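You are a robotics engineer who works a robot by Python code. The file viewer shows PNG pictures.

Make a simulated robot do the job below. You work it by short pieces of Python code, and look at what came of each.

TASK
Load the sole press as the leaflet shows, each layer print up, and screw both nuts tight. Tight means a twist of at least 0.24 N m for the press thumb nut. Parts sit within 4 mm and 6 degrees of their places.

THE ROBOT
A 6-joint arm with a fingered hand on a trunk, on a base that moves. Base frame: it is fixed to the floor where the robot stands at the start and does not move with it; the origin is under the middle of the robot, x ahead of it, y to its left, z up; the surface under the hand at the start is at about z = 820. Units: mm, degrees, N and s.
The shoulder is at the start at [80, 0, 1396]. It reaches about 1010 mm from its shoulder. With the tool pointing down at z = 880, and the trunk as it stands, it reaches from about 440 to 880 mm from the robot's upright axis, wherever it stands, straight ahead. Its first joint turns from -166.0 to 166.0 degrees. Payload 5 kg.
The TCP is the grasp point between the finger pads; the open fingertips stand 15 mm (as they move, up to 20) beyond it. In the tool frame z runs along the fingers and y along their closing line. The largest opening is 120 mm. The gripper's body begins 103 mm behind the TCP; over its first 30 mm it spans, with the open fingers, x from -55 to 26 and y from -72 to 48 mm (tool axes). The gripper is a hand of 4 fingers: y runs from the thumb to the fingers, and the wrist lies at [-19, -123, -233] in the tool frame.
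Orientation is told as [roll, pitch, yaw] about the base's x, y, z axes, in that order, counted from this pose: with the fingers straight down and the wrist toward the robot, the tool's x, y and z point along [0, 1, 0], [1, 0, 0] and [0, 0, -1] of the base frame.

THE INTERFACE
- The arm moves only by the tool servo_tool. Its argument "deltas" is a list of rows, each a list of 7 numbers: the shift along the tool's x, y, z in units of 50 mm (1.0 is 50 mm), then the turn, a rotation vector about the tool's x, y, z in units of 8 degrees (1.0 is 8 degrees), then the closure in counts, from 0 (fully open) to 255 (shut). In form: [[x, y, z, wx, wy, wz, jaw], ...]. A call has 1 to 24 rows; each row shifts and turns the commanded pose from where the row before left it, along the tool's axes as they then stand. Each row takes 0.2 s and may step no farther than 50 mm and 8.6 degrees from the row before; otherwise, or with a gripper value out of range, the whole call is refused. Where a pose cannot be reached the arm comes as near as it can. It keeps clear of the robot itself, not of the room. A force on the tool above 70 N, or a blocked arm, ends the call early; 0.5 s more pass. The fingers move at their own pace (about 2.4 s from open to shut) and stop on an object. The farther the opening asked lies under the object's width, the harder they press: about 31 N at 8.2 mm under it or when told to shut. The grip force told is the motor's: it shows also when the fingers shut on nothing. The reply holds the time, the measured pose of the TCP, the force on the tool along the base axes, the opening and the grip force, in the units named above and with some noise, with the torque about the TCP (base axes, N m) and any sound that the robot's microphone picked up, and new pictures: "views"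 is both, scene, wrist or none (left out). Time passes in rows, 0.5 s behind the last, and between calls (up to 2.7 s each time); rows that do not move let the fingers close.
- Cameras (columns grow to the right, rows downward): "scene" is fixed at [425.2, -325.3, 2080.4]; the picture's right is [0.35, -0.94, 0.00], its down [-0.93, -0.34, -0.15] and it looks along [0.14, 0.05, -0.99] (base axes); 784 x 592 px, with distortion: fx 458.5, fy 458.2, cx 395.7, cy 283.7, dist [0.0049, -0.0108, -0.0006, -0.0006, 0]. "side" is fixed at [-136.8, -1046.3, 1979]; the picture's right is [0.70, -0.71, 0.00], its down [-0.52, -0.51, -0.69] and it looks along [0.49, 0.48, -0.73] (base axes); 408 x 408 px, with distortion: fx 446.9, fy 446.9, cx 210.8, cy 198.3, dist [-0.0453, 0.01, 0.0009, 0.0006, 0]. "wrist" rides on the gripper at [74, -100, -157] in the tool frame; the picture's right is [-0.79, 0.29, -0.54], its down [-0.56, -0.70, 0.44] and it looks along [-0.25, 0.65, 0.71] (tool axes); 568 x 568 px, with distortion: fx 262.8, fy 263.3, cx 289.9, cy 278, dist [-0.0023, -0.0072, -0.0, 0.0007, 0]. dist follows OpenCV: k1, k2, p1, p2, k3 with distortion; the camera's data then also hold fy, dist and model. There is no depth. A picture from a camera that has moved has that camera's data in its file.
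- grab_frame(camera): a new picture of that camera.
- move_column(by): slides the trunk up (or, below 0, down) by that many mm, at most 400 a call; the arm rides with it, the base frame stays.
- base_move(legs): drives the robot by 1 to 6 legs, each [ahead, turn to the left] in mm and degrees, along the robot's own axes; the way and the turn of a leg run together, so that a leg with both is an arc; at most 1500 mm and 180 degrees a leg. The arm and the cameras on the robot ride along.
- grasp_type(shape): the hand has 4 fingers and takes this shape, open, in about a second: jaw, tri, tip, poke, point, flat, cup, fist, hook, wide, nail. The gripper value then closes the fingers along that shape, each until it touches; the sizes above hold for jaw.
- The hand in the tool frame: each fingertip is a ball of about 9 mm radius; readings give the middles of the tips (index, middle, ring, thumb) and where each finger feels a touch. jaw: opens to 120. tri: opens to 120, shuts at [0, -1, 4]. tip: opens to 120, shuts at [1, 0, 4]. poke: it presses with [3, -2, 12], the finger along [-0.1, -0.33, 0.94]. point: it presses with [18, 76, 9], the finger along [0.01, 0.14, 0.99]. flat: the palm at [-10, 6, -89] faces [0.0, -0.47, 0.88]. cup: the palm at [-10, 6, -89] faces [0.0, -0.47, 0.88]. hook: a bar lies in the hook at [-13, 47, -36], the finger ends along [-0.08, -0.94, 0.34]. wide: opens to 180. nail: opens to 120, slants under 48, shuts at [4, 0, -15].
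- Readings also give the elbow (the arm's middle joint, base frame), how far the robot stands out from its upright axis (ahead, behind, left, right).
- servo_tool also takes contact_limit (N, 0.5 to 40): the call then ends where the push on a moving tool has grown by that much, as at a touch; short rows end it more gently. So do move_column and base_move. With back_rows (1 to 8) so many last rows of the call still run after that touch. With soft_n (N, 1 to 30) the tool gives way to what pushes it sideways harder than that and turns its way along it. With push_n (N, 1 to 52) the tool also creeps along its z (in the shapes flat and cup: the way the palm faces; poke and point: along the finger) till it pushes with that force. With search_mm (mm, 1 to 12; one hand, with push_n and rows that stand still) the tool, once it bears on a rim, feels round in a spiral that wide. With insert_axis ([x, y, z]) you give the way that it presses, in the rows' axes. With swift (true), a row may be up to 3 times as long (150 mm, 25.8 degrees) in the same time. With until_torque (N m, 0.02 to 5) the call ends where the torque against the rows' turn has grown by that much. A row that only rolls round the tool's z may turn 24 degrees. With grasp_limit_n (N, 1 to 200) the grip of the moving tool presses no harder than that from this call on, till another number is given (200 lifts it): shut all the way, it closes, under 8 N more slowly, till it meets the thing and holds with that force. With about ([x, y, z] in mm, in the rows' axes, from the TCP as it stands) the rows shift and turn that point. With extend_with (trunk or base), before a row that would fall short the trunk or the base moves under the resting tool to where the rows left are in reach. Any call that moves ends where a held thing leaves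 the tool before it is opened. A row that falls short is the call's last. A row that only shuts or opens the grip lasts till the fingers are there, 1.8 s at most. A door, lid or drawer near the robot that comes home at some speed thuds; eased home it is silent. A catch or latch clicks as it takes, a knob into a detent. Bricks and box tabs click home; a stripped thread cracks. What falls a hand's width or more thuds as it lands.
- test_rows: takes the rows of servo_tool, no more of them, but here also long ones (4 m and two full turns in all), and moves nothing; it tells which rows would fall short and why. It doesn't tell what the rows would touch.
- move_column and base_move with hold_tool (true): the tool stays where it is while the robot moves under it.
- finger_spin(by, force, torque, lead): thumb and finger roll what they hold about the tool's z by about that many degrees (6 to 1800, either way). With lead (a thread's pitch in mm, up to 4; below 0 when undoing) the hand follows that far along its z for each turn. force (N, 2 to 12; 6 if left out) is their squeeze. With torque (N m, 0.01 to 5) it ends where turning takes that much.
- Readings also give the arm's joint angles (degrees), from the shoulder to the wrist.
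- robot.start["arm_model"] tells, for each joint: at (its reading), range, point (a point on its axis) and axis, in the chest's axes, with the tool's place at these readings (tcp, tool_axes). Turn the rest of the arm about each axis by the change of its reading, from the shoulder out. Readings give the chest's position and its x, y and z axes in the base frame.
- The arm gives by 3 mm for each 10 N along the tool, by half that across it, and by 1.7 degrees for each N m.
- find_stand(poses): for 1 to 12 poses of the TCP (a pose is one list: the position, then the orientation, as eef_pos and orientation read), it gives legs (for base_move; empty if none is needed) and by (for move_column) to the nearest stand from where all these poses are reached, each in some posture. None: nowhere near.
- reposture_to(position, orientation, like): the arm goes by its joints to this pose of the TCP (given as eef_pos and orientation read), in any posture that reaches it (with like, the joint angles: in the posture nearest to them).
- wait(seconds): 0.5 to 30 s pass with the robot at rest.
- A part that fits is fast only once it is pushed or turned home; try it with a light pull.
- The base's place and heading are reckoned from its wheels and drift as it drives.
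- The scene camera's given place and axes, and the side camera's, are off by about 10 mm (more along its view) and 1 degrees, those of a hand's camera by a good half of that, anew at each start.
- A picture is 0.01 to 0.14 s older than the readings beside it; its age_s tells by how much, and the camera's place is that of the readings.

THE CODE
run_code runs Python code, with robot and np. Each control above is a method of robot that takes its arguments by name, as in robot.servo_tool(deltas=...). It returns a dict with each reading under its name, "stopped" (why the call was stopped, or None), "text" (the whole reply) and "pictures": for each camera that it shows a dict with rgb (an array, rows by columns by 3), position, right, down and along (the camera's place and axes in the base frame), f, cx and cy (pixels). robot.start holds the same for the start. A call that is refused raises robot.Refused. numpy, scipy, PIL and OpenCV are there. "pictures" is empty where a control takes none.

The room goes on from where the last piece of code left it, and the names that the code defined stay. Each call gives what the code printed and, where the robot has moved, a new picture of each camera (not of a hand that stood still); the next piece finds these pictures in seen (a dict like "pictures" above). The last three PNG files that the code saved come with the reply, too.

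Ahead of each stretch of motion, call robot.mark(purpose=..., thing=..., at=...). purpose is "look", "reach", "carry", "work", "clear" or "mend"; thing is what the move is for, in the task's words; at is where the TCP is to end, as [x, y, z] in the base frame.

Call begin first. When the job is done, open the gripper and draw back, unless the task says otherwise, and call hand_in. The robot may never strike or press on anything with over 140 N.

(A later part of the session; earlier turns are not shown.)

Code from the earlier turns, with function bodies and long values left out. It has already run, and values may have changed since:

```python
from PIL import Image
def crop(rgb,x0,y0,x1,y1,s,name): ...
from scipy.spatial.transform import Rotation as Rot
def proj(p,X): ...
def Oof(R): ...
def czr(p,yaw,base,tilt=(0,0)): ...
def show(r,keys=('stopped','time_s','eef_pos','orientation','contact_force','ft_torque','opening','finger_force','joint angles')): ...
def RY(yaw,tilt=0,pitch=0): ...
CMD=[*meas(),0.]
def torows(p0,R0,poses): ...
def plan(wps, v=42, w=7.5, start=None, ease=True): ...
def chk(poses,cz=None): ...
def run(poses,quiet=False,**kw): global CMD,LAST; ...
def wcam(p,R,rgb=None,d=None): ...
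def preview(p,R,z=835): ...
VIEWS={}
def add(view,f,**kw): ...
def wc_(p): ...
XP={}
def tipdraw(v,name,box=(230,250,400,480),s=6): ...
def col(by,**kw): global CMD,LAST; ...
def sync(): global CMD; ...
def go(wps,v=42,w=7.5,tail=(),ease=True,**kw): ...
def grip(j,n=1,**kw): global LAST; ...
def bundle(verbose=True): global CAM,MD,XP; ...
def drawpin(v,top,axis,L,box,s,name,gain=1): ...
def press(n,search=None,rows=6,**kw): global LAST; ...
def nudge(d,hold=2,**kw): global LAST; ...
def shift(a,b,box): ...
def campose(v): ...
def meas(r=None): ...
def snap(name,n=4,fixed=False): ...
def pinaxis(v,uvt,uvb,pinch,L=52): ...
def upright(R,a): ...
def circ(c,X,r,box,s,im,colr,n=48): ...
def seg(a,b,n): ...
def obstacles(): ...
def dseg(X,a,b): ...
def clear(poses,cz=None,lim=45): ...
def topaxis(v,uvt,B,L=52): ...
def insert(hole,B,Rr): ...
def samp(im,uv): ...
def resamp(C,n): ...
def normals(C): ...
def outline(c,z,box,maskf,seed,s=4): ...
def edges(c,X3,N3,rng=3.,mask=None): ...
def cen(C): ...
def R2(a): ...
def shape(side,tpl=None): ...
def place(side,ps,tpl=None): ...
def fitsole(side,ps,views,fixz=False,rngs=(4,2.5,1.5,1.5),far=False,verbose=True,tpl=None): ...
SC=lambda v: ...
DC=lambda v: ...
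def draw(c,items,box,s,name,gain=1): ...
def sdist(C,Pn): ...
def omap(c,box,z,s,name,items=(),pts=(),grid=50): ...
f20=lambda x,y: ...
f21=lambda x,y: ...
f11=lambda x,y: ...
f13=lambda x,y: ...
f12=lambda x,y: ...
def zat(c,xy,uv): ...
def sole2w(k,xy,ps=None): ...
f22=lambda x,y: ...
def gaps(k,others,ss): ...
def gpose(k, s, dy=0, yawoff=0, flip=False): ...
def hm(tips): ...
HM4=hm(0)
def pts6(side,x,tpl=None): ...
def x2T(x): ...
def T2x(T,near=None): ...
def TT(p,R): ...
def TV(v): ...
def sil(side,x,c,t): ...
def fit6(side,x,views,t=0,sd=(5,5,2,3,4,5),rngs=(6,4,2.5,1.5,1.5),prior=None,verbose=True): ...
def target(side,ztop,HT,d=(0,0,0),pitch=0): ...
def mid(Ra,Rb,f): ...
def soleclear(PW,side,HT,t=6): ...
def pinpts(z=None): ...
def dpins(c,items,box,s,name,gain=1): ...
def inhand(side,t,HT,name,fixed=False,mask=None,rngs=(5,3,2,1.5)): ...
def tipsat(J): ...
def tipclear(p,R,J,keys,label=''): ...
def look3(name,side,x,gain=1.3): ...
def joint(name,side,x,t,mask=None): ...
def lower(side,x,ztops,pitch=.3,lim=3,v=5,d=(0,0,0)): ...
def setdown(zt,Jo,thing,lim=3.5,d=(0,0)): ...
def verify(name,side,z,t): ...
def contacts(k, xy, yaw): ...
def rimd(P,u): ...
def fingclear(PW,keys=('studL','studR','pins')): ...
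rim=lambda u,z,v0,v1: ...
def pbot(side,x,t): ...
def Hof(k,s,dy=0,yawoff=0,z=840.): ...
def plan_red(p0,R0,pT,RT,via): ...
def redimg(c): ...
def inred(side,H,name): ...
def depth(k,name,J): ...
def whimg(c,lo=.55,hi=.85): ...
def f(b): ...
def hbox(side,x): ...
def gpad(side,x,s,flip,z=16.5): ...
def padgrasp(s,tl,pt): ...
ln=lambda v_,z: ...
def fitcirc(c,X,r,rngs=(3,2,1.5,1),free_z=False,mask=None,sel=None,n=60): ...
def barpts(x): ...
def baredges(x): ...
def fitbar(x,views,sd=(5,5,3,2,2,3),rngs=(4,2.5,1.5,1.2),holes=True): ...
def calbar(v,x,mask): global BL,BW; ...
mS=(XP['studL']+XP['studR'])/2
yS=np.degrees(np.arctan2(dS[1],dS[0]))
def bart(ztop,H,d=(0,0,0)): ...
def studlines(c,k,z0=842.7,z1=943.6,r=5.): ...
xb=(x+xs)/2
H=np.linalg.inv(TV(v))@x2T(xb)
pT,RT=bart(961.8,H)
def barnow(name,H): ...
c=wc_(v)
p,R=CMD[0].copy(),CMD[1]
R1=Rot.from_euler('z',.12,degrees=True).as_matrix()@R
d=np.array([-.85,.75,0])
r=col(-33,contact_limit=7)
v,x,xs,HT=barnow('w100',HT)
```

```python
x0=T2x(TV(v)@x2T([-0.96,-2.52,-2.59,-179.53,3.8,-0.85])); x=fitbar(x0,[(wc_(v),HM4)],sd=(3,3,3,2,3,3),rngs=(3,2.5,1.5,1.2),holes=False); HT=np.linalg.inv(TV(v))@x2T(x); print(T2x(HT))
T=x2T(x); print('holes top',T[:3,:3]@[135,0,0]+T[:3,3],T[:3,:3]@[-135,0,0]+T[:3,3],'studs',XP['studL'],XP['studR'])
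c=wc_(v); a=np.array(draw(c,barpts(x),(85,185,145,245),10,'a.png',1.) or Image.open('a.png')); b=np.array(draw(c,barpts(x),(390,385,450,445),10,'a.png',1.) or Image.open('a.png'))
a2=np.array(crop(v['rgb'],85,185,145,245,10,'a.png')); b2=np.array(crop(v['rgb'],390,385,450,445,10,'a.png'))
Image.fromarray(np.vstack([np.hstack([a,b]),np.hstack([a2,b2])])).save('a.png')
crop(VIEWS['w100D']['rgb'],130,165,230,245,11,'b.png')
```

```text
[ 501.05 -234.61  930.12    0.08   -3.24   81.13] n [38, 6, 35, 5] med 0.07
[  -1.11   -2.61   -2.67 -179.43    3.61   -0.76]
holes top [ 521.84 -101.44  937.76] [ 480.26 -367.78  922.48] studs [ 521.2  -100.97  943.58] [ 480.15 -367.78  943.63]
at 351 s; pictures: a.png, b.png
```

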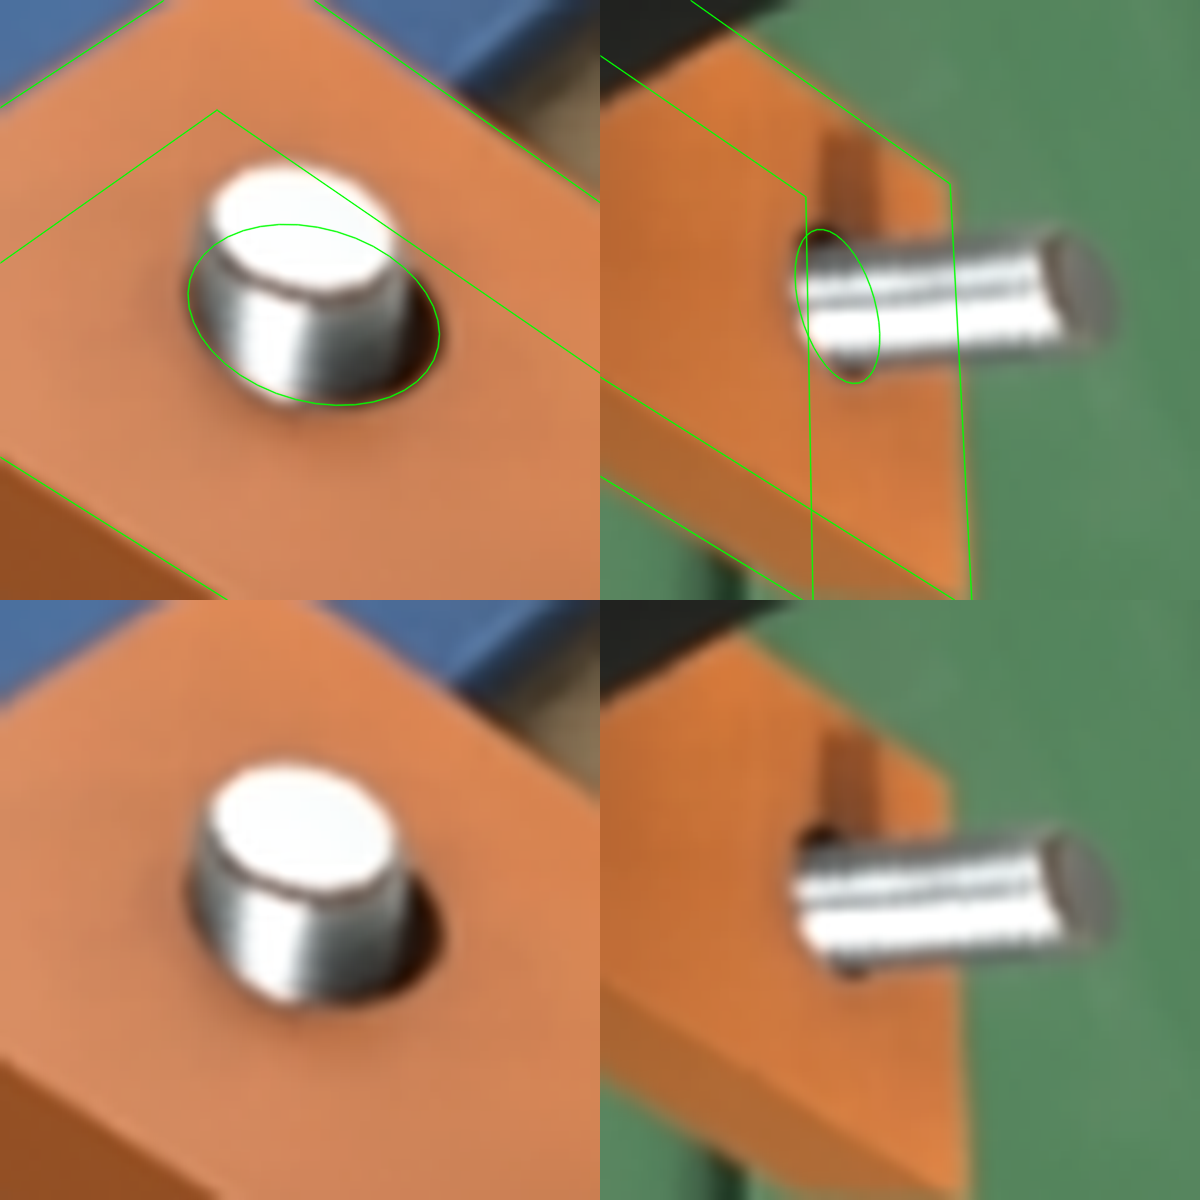

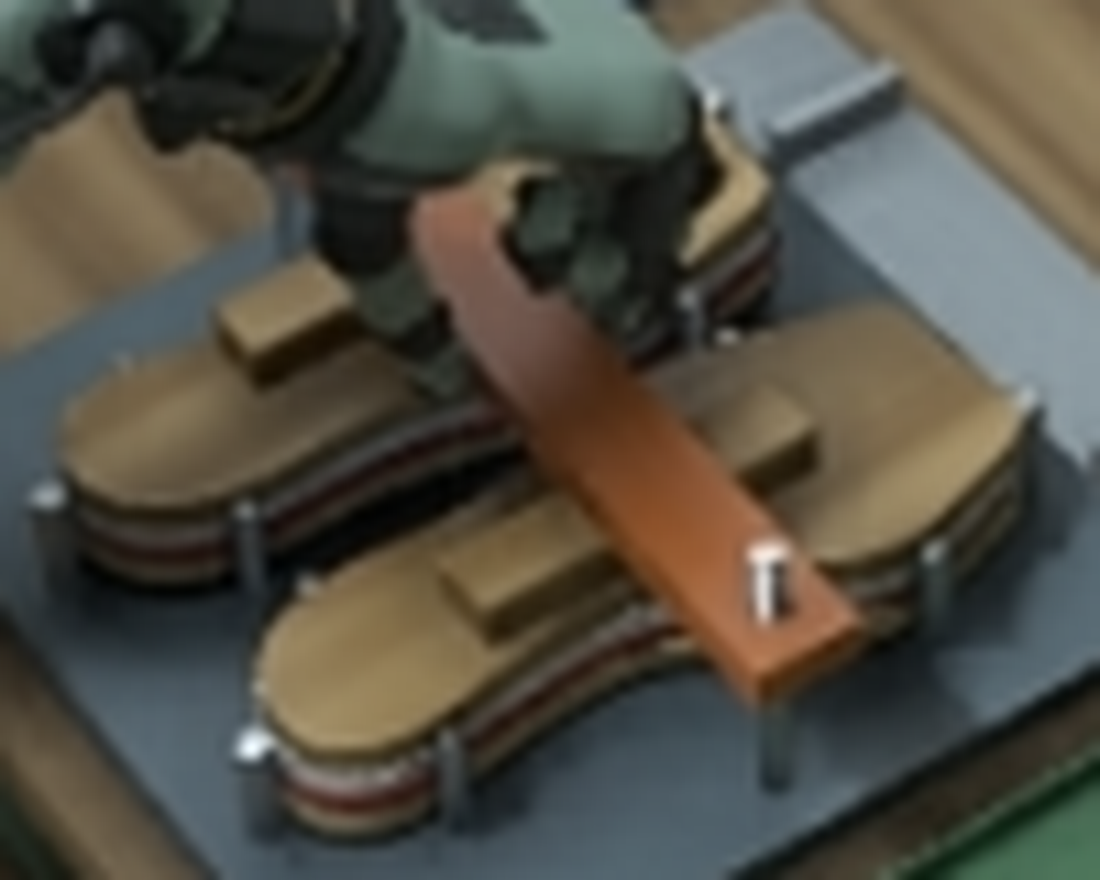

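```python
robot.mark(purpose='mend',thing='orange bar',at=[502.7,-234.2,919.])
sync(); CMD[0],CMD[1]=v['eef'].copy(),v['R']; p,R=CMD[0].copy(),CMD[1]
ax=x2T(x)[:3,1]; Rr=lambda f:Rot.from_rotvec(ax*np.radians(3.2*f)).as_matrix()@R
print(T2x(TT(p,Rr(1))@HT)); d=np.array([-.9,.3,0])
r=run([(p+d+[0,0,.6],R,255)]+[(p+d+[0,0,-7.5*f],Rr(f),255) for f in (.15,.35,.55,.78,1)],contact_limit=6); print(r.get('touch'))
v=snap('w101',10,True); x0=T2x(TV(v)@HT)
x=fitbar(x0,[(wc_(v),HM4)],sd=(3,3,3,2,3,3),rngs=(10,6,4,2.5,1.5,1.2),holes=False); HT=np.linalg.inv(TV(v))@x2T(x); print(T2x(HT))
T=x2T(x); print('holes top',T[:3,:3]@[135,0,0]+T[:3,3],T[:3,:3]@[-135,0,0]+T[:3,3])
draw(wc_(v),barpts(x),(30,160,480,540),2.6,'a.png',1.1)
```

```text
[ 501.07 -234.46  930.18    0.08   -0.04   81.13]
stopped=stopped in row 5: the force on the tool changed by as much as was asked; the commanded pose now lies on the row's line, as far along as the tool got | time_s=352.8 | eef_pos=[503.7, -234.6, 927.2] | orientation=[-1.8, -0.9, -9.6] | contact_force=[-1.2, 0.4, -1.2] | ft_torque=[0.16, 0.03, 0.02] | opening=24.5 | finger_force=29.6 | joint angles=[37.2, 7.2, 0.0, 123.0, 15.3, -95.0, -21.9] | cz 1367.5
  err [ 1.04 -0.7   6.81] [ 1.75 -0.64  0.15]
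[[11.6, 15.4, 4.8], [-11.4, 16.1, 5.1], None, [0.6, -20.1, 3.4]]
[ 501.28 -234.83  929.19   -0.31   -3.13   81.13] n [38, 6, 35, 5] med 0.07
[  -0.97   -2.54   -2.42 -179.46    4.87   -0.59]
holes top [ 522.07 -101.64  936.56] [ 480.49 -368.02  921.82]
at 353 s; pictures: scene, wrist, side, a.png
```

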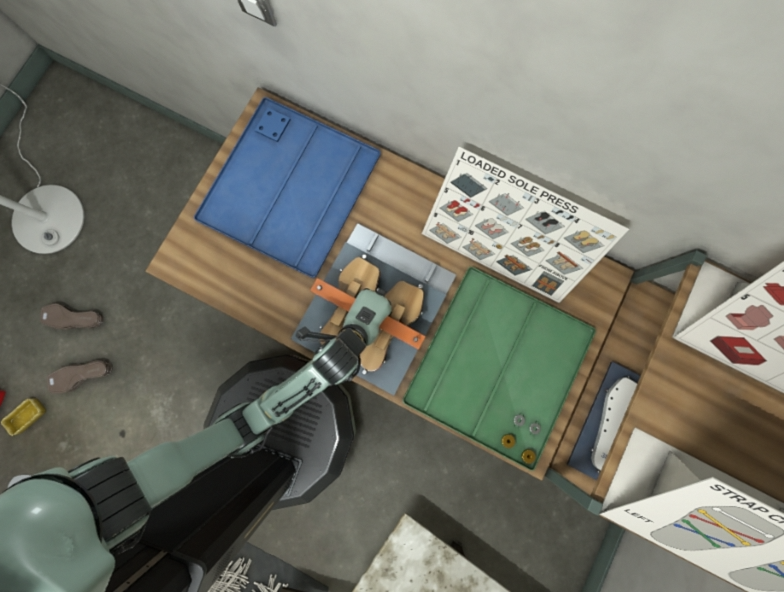

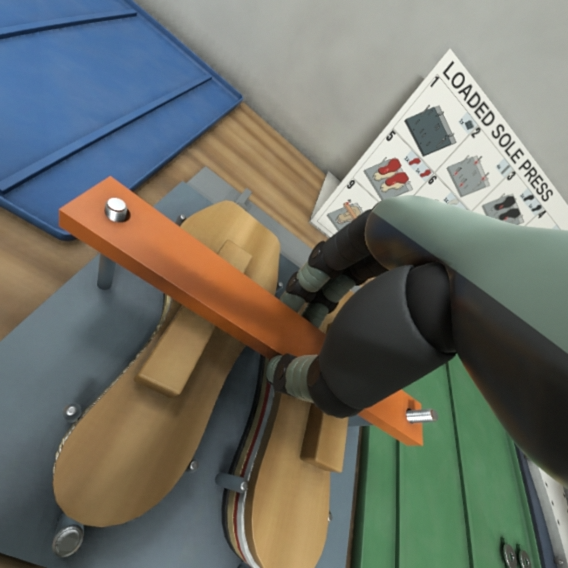

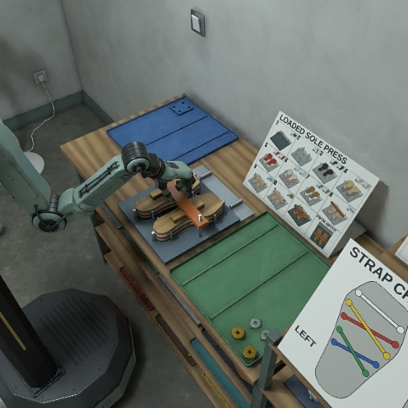

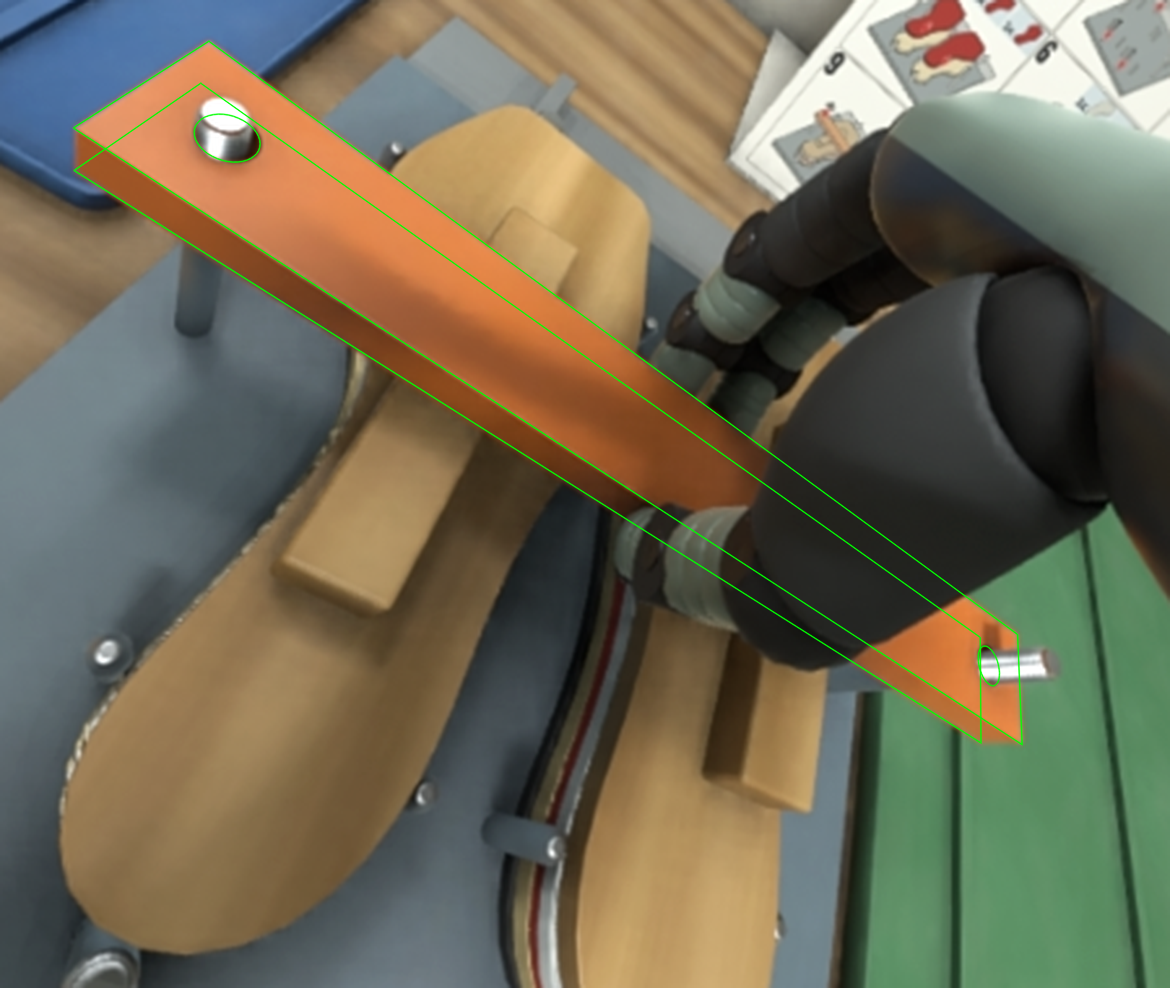

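```python
sync(); CMD[0],CMD[1]=v['eef'].copy(),v['R']; p,R=CMD[0].copy(),CMD[1]
ax=x2T(x)[:3,1]; Rr=lambda a:Rot.from_rotvec(ax*np.radians(a)).as_matrix()@R; d=np.array([-.7,.4,0])
r=run([(p+d*min(1,2*f)+[0,0,8*f],Rr(min(1,2*f)*1.2),255) for f in (.2,.45,.72,1)],contact_limit=12); print(r.get('touch'))
def barfit2(name,H):
    v=snap(name,10,True); best=None
    for dp in (-4,-2,0,2):
        x0=T2x(TV(v)@H@x2T([0,0,0,0,dp,0])); 
        import io,contextlib
        with contextlib.redirect_stdout(io.StringIO()) as f: x=fitbar(x0,[(wc_(v),HM4)],sd=(3,3,3,2,3,3),rngs=(5,3,2,1.2),holes=False)
        sc=sum(int(edges(wc_(v),P,N,1.,HM4)[2].sum()) for P,N,w in baredges(x) if w==1)
        if best is None or sc>best[0]: best=(sc,x)
    x=best[1]; H=np.linalg.inv(TV(v))@x2T(x); T=x2T(x)
    print(best[0],x,'in hand',T2x(H)); print('holes - studs',T[:3,:3]@[135,0,0]+T[:3,3]-XP['studL'],T[:3,:3]@[-135,0,0]+T[:3,3]-XP['studR'])
    xs=fitbar(x,[(SC(VIEWS[name+'S']),None)],sd=(5,5,.01,.01,.01,3),rngs=(3,2,2)); print('scene off',xs[:2]-mS[:2],round(xs[5]-yS,2))
    c=wc_(v); ims=[]
    for sg in (1,-1):
        c0=proj(c,T[:3,:3]@[sg*135,0,0]+T[:3,3]).astype(int)-25; ims.append(np.array(crop(v['rgb'],c0[0],c0[1],c0[0]+50,c0[1]+50,12,'a.png')))
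    Image.fromarray(np.hstack(ims)).save('a.png'); draw(c,barpts(x),(30,160,480,540),2.2,'b.png',1.1)
    return v,x,xs,H
v,x,xs,HT=barfit2('w102',HT)
```

```text
stopped=None | time_s=353.9 | eef_pos=[502.2, -233.9, 932.5] | orientation=[-3.4, -0.8, -9.7] | contact_force=[-0.9, -0.1, -5.1] | ft_torque=[0.01, -0.03, 0.04] | opening=24.6 | finger_force=30.2 | joint angles=[36.2, 7.1, 0.0, 124.6, 13.5, -95.7, -22.1] | cz 1366.6
  err [ 0.29  0.06 -1.74] [-0.48  0.04  0.06]
[[11.1, 15.4, 5.2], [-10.7, 15.8, 3.2], None, [0.8, -20.6, 2.6]]
95 [ 500.88 -233.94  935.42   -0.43    1.83   80.93] in hand [  -0.61   -2.61   -2.39 -179.53    1.59   -0.38]
holes - studs [  0.94   0.28 -12.46] [-0.55  0.6  -3.9 ]
[ 500.36 -233.6   935.42   -0.43    1.83   80.96] n [51, 6, 42, 6] med 0.2
scene off [-0.32  0.78] -0.29
at 354 s; pictures: scene, wrist, side, a.png, b.png
```

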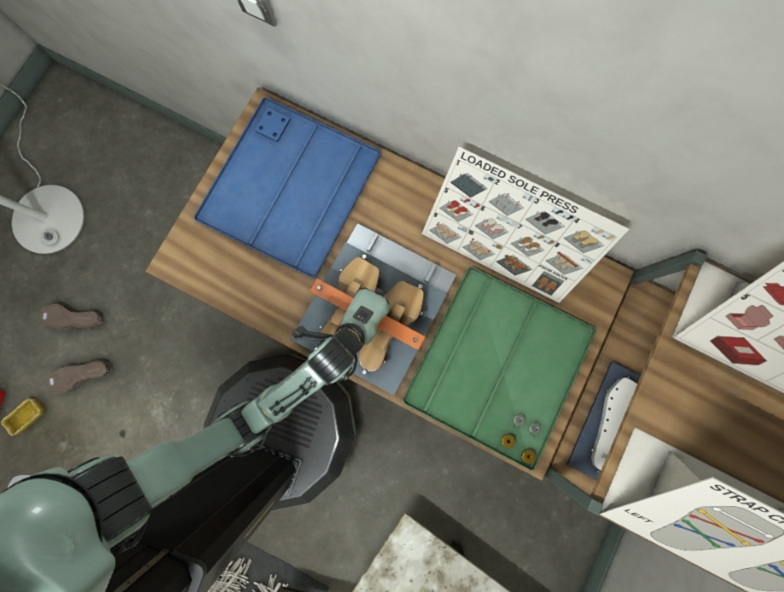

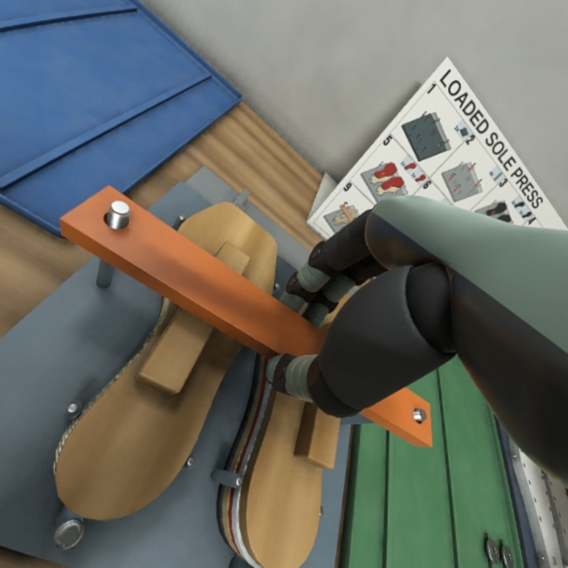

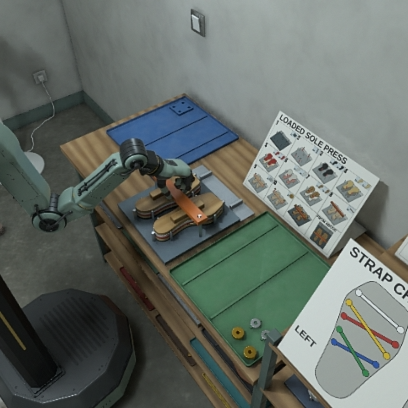

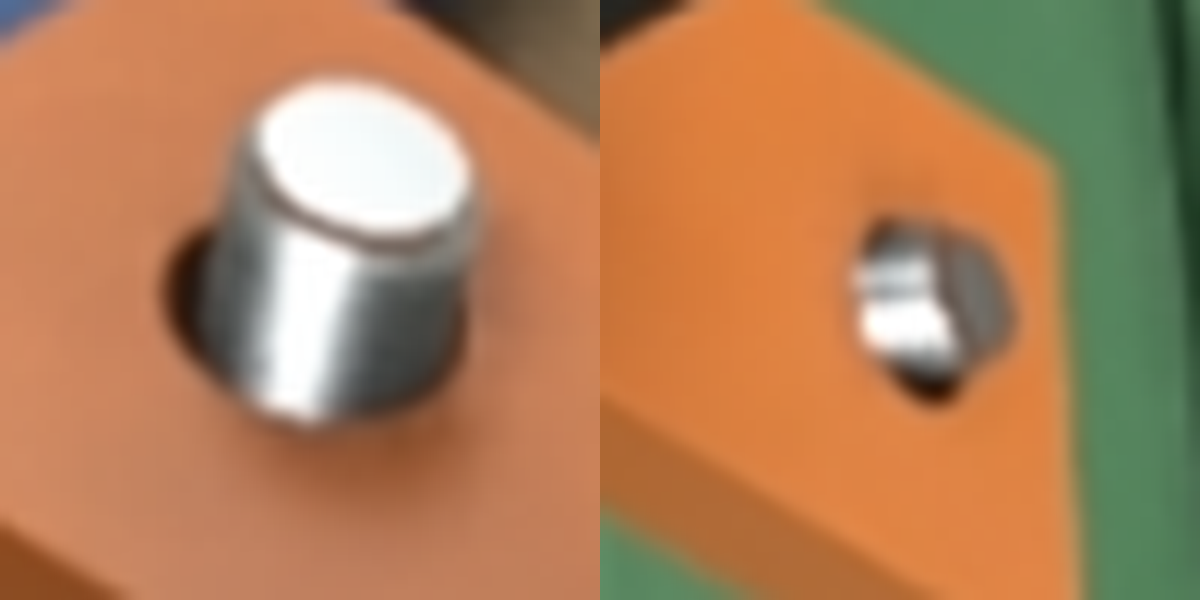

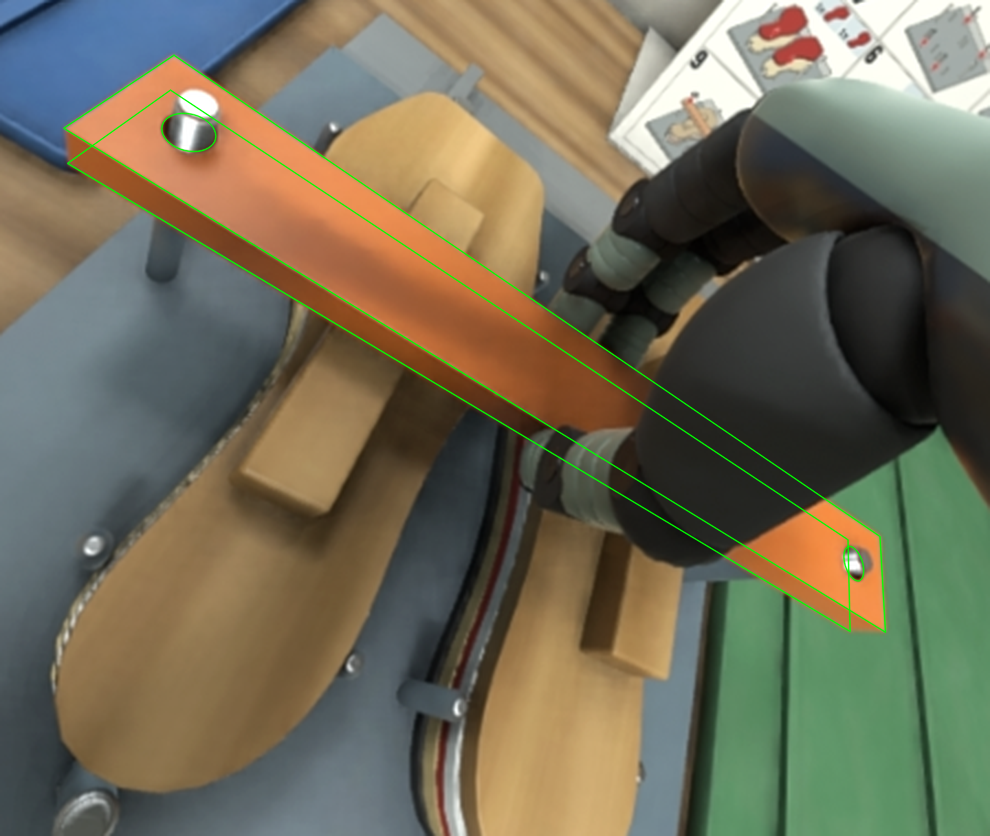

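```python
sync(); CMD[0],CMD[1]=v['eef'].copy(),v['R']; p,R=CMD[0].copy(),CMD[1]
ax=x2T(x)[:3,1]; Rr=lambda f:Rot.from_euler('z',.25*min(1,2*f),degrees=True).as_matrix()@Rot.from_rotvec(ax*np.radians(-1.6*f)).as_matrix()@R; d=np.array([.1,-.5,0])
r=run([(p+d*min(1,2*f)+[0,0,-6*f],Rr(f),255) for f in (.2,.45,.72,1)],contact_limit=4); print(r.get('touch'))
v,x,xs,HT=barfit2('w103',HT)
```

```text
stopped=None | time_s=355.2 | eef_pos=[503.2, -233.7, 927.5] | orientation=[-1.8, -0.4, -9.5] | contact_force=[0.4, -0.4, -4.7] | ft_torque=[-0.01, 0.0, -0.02] | opening=24.6 | finger_force=29.9 | joint angles=[37.2, 7.4, 0.0, 123.2, 15.2, -95.7, -22.0] | cz 1366.6
  err [-0.16  0.1   0.89] [ 0.17  0.36 -0.29]
[[11.1, 15.1, 5.6], [-11.0, 16.3, 3.5], None, [0.8, -19.6, 2.9]]
94 [ 500.8  -234.41  930.29   -0.02    0.24   80.79] in hand [  -0.61   -2.63   -2.36 -179.51    1.46   -0.28]
holes - studs [  1.2   -0.18 -13.87] [ -0.95   0.11 -12.77]
[ 500.79 -234.86  930.29   -0.02    0.24   80.9 ] n [47, 6, 42, 6] med 0.18
scene off [ 0.11 -0.48] -0.35
at 355 s; pictures: scene, wrist, side, a.png, b.png
```

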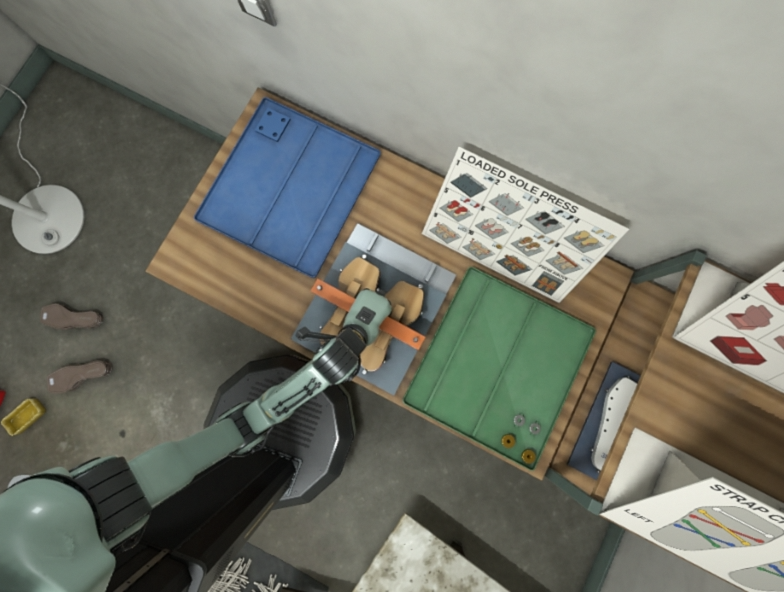

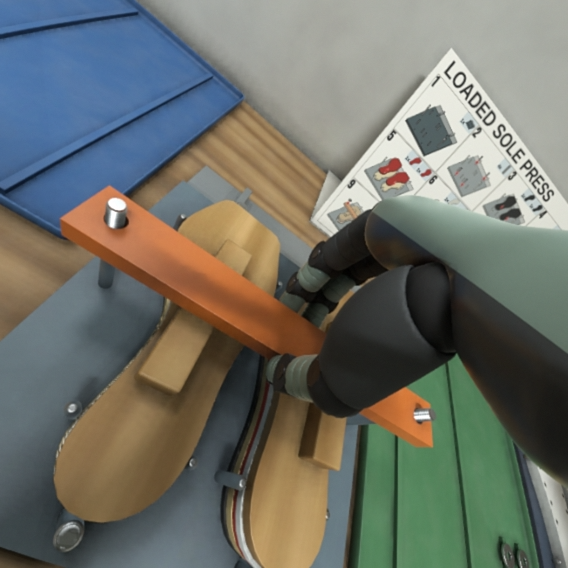

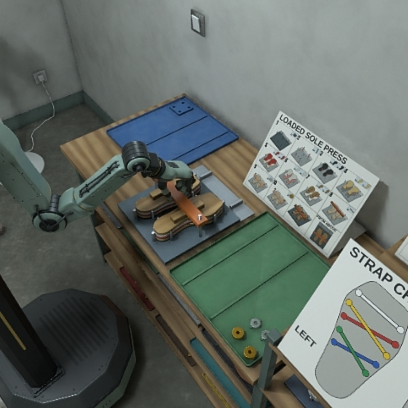

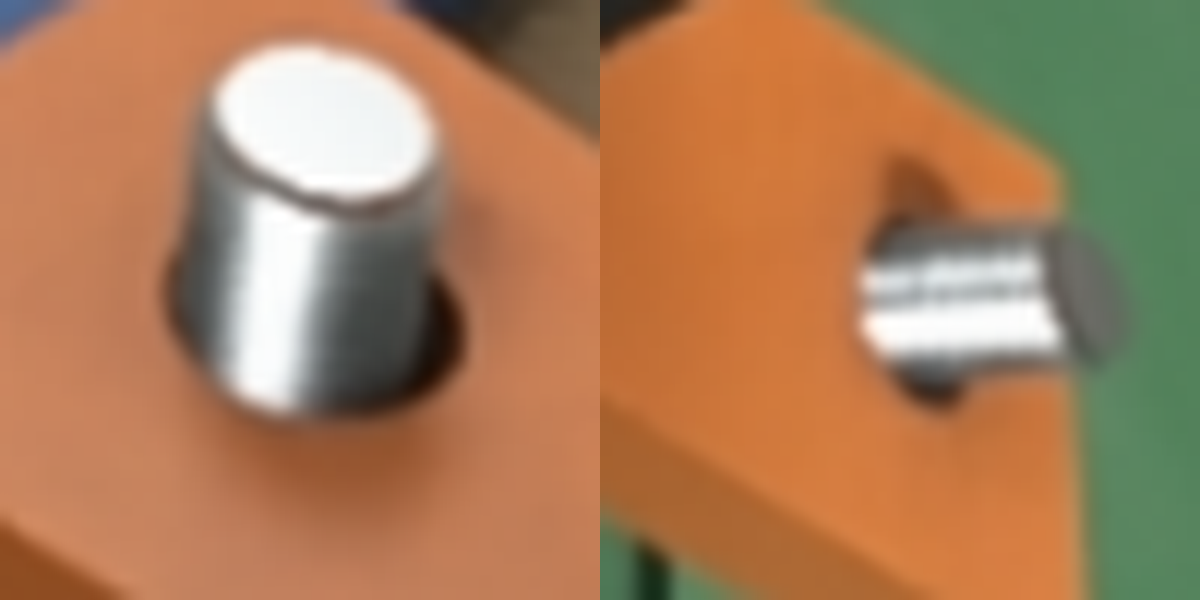

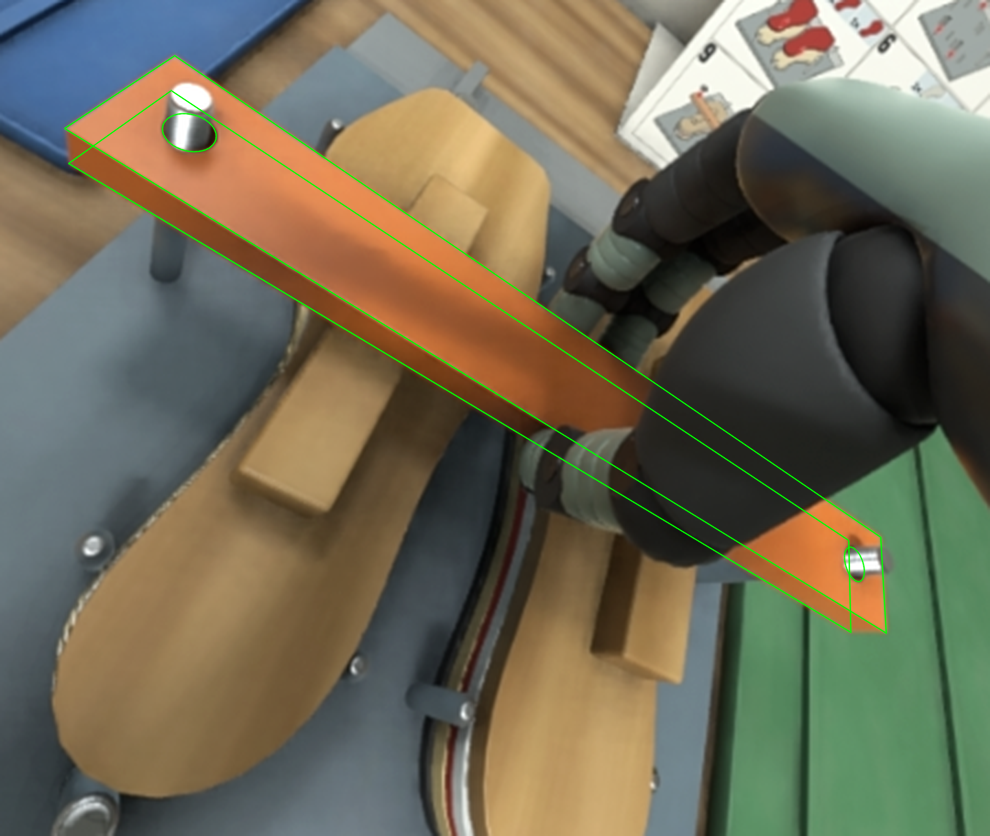

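```python
robot.mark(purpose='carry',thing='orange bar',at=[503.2,-233.7,918.])
r=col(-10.5,contact_limit=7); print(r.get('touch'))
v,x,xs,HT=barfit2('w104',HT)
```

```text
stopped=the force on the tool changed by as much as was asked; the commanded pose is now the measured one | time_s=356.6 | eef_pos=[504.1, -233.9, 920.4] | orientation=[-1.8, -0.5, -9.5] | contact_force=[0.4, -0.4, -2.3] | ft_torque=[0.0, 0.01, 0.02] | opening=24.6 | finger_force=29.7 | joint angles=[37.1, 7.7, 0.0, 123.6, 15.1, -96.3, -21.8] | cz 1357.0
  err [-0.44 -1.02  6.94]
[[10.2, 14.8, 5.6], [-11.0, 16.5, 3.9], None, [0.6, -19.9, 3.4]]
93 [ 500.54 -235.53  925.94   -0.12    0.08   80.94] in hand [  -0.61   -2.61   -2.47 -179.63    1.75   -0.35]
holes - studs [  0.6   -1.24 -17.83] [ -0.87  -1.06 -17.49]
[ 501.08 -234.38  925.94   -0.12    0.08   81.01] n [47, 6, 42, 6] med 0.17
scene off [ 0.4 -0. ] -0.25
at 357 s; pictures: scene, wrist, side, a.png, b.png
```

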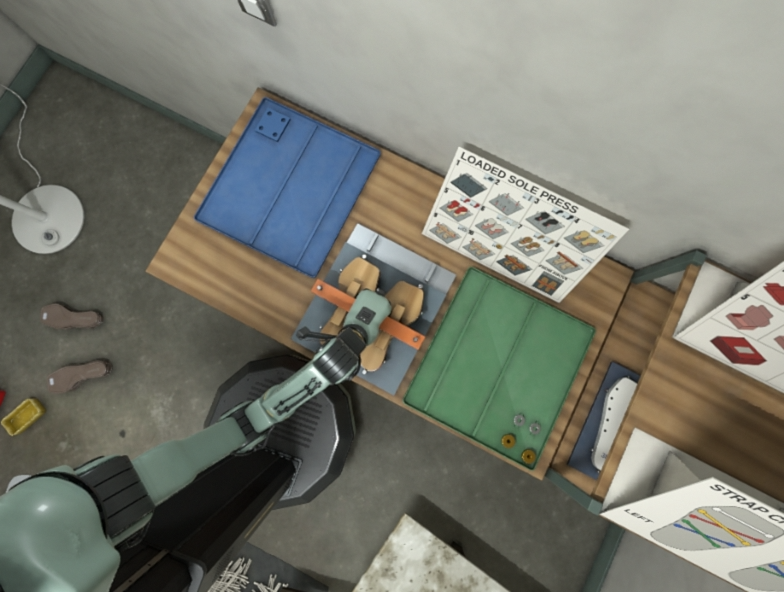

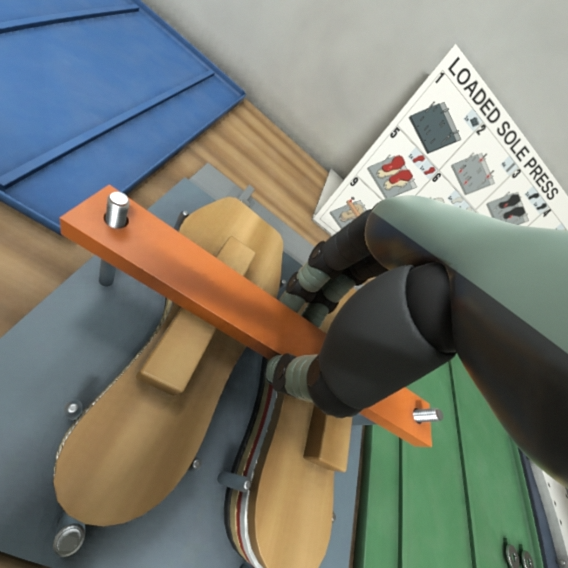

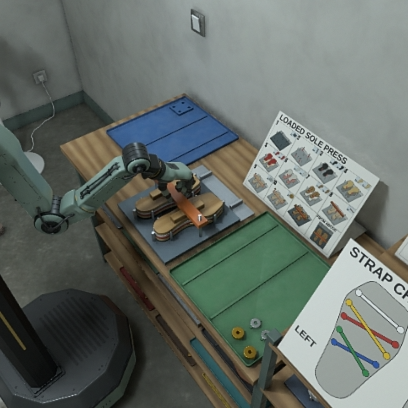

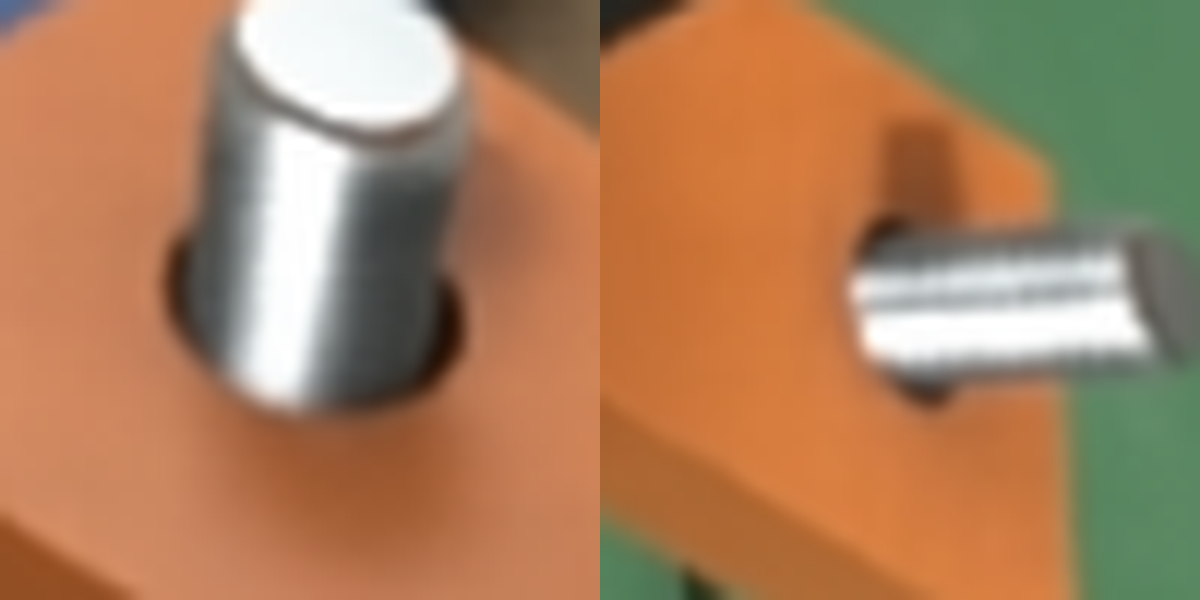

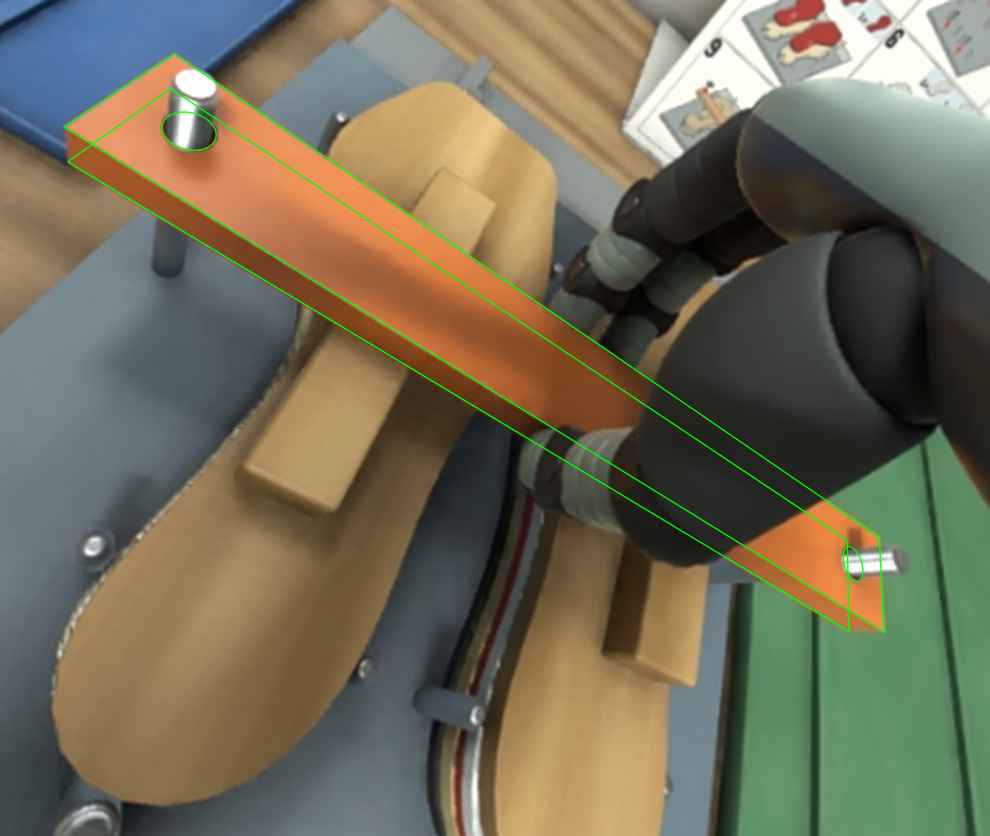

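```python
p,R=meas(); robot.mark(purpose='clear',thing='orange bar',at=[float(p[0]),float(p[1]),985.]); r=grip(138)
v,x,xs,HT=barfit2('w105',HT); c=wc_(v)
# stud tops in this same picture give the bar's height free of the camera's own error
for k in ('studL','studR'):
    X=XP[k].copy(); best=min(((np.linalg.norm(fitcirc(c,np.r_[X[:2],z],4.3,rngs=(2.5,1.5,1))[0][:2]-(x2T(x)@[135 if k=='studL' else -135,0,0,1])[:2]),z) for z in np.arange(941,948,.5))); print(k,best)
crop(VIEWS['w88']['rgb'],395,385,525,535,8,'b.png'); crop(VIEWS['w78']['rgb'],350,450,450,568,8,'c.png')
```

```text
stopped=None | time_s=358.2 | eef_pos=[504.1, -234.0, 920.2] | orientation=[-1.8, -0.4, -9.5] | contact_force=[-1.1, 0.4, 0.0] | ft_torque=[0.0, 0.0, -0.03] | opening=55.1 | finger_force=0.0 | joint angles=[37.1, 7.7, 0.0, 123.5, 15.1, -96.2, -21.8] | cz 1357.1
  tips [[12.9, 37.4, 5.1], [-11.3, 37.3, 3.9], [-32.7, -7.5, -65.9], [0.1, -37.4, 3.4]] {}
95 [ 500.56 -235.37  925.85   -0.18    0.14   80.92] in hand [  -0.43   -2.52   -2.57 -179.7     1.72   -0.35]
holes - studs [  0.67  -1.09 -18.06] [ -0.92  -0.9  -17.45]
[ 501.11 -234.35  925.85   -0.18    0.14   81.04] n [47, 6, 42, 6] med 0.17
scene off [0.43 0.03] -0.22
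studL (np.float64(0.22552588482773084), np.float64(944.5))
studR (np.float64(0.09570958765848182), np.float64(941.5))
at 358 s; pictures: scene, wrist, side, a.png, b.png, c.png
```

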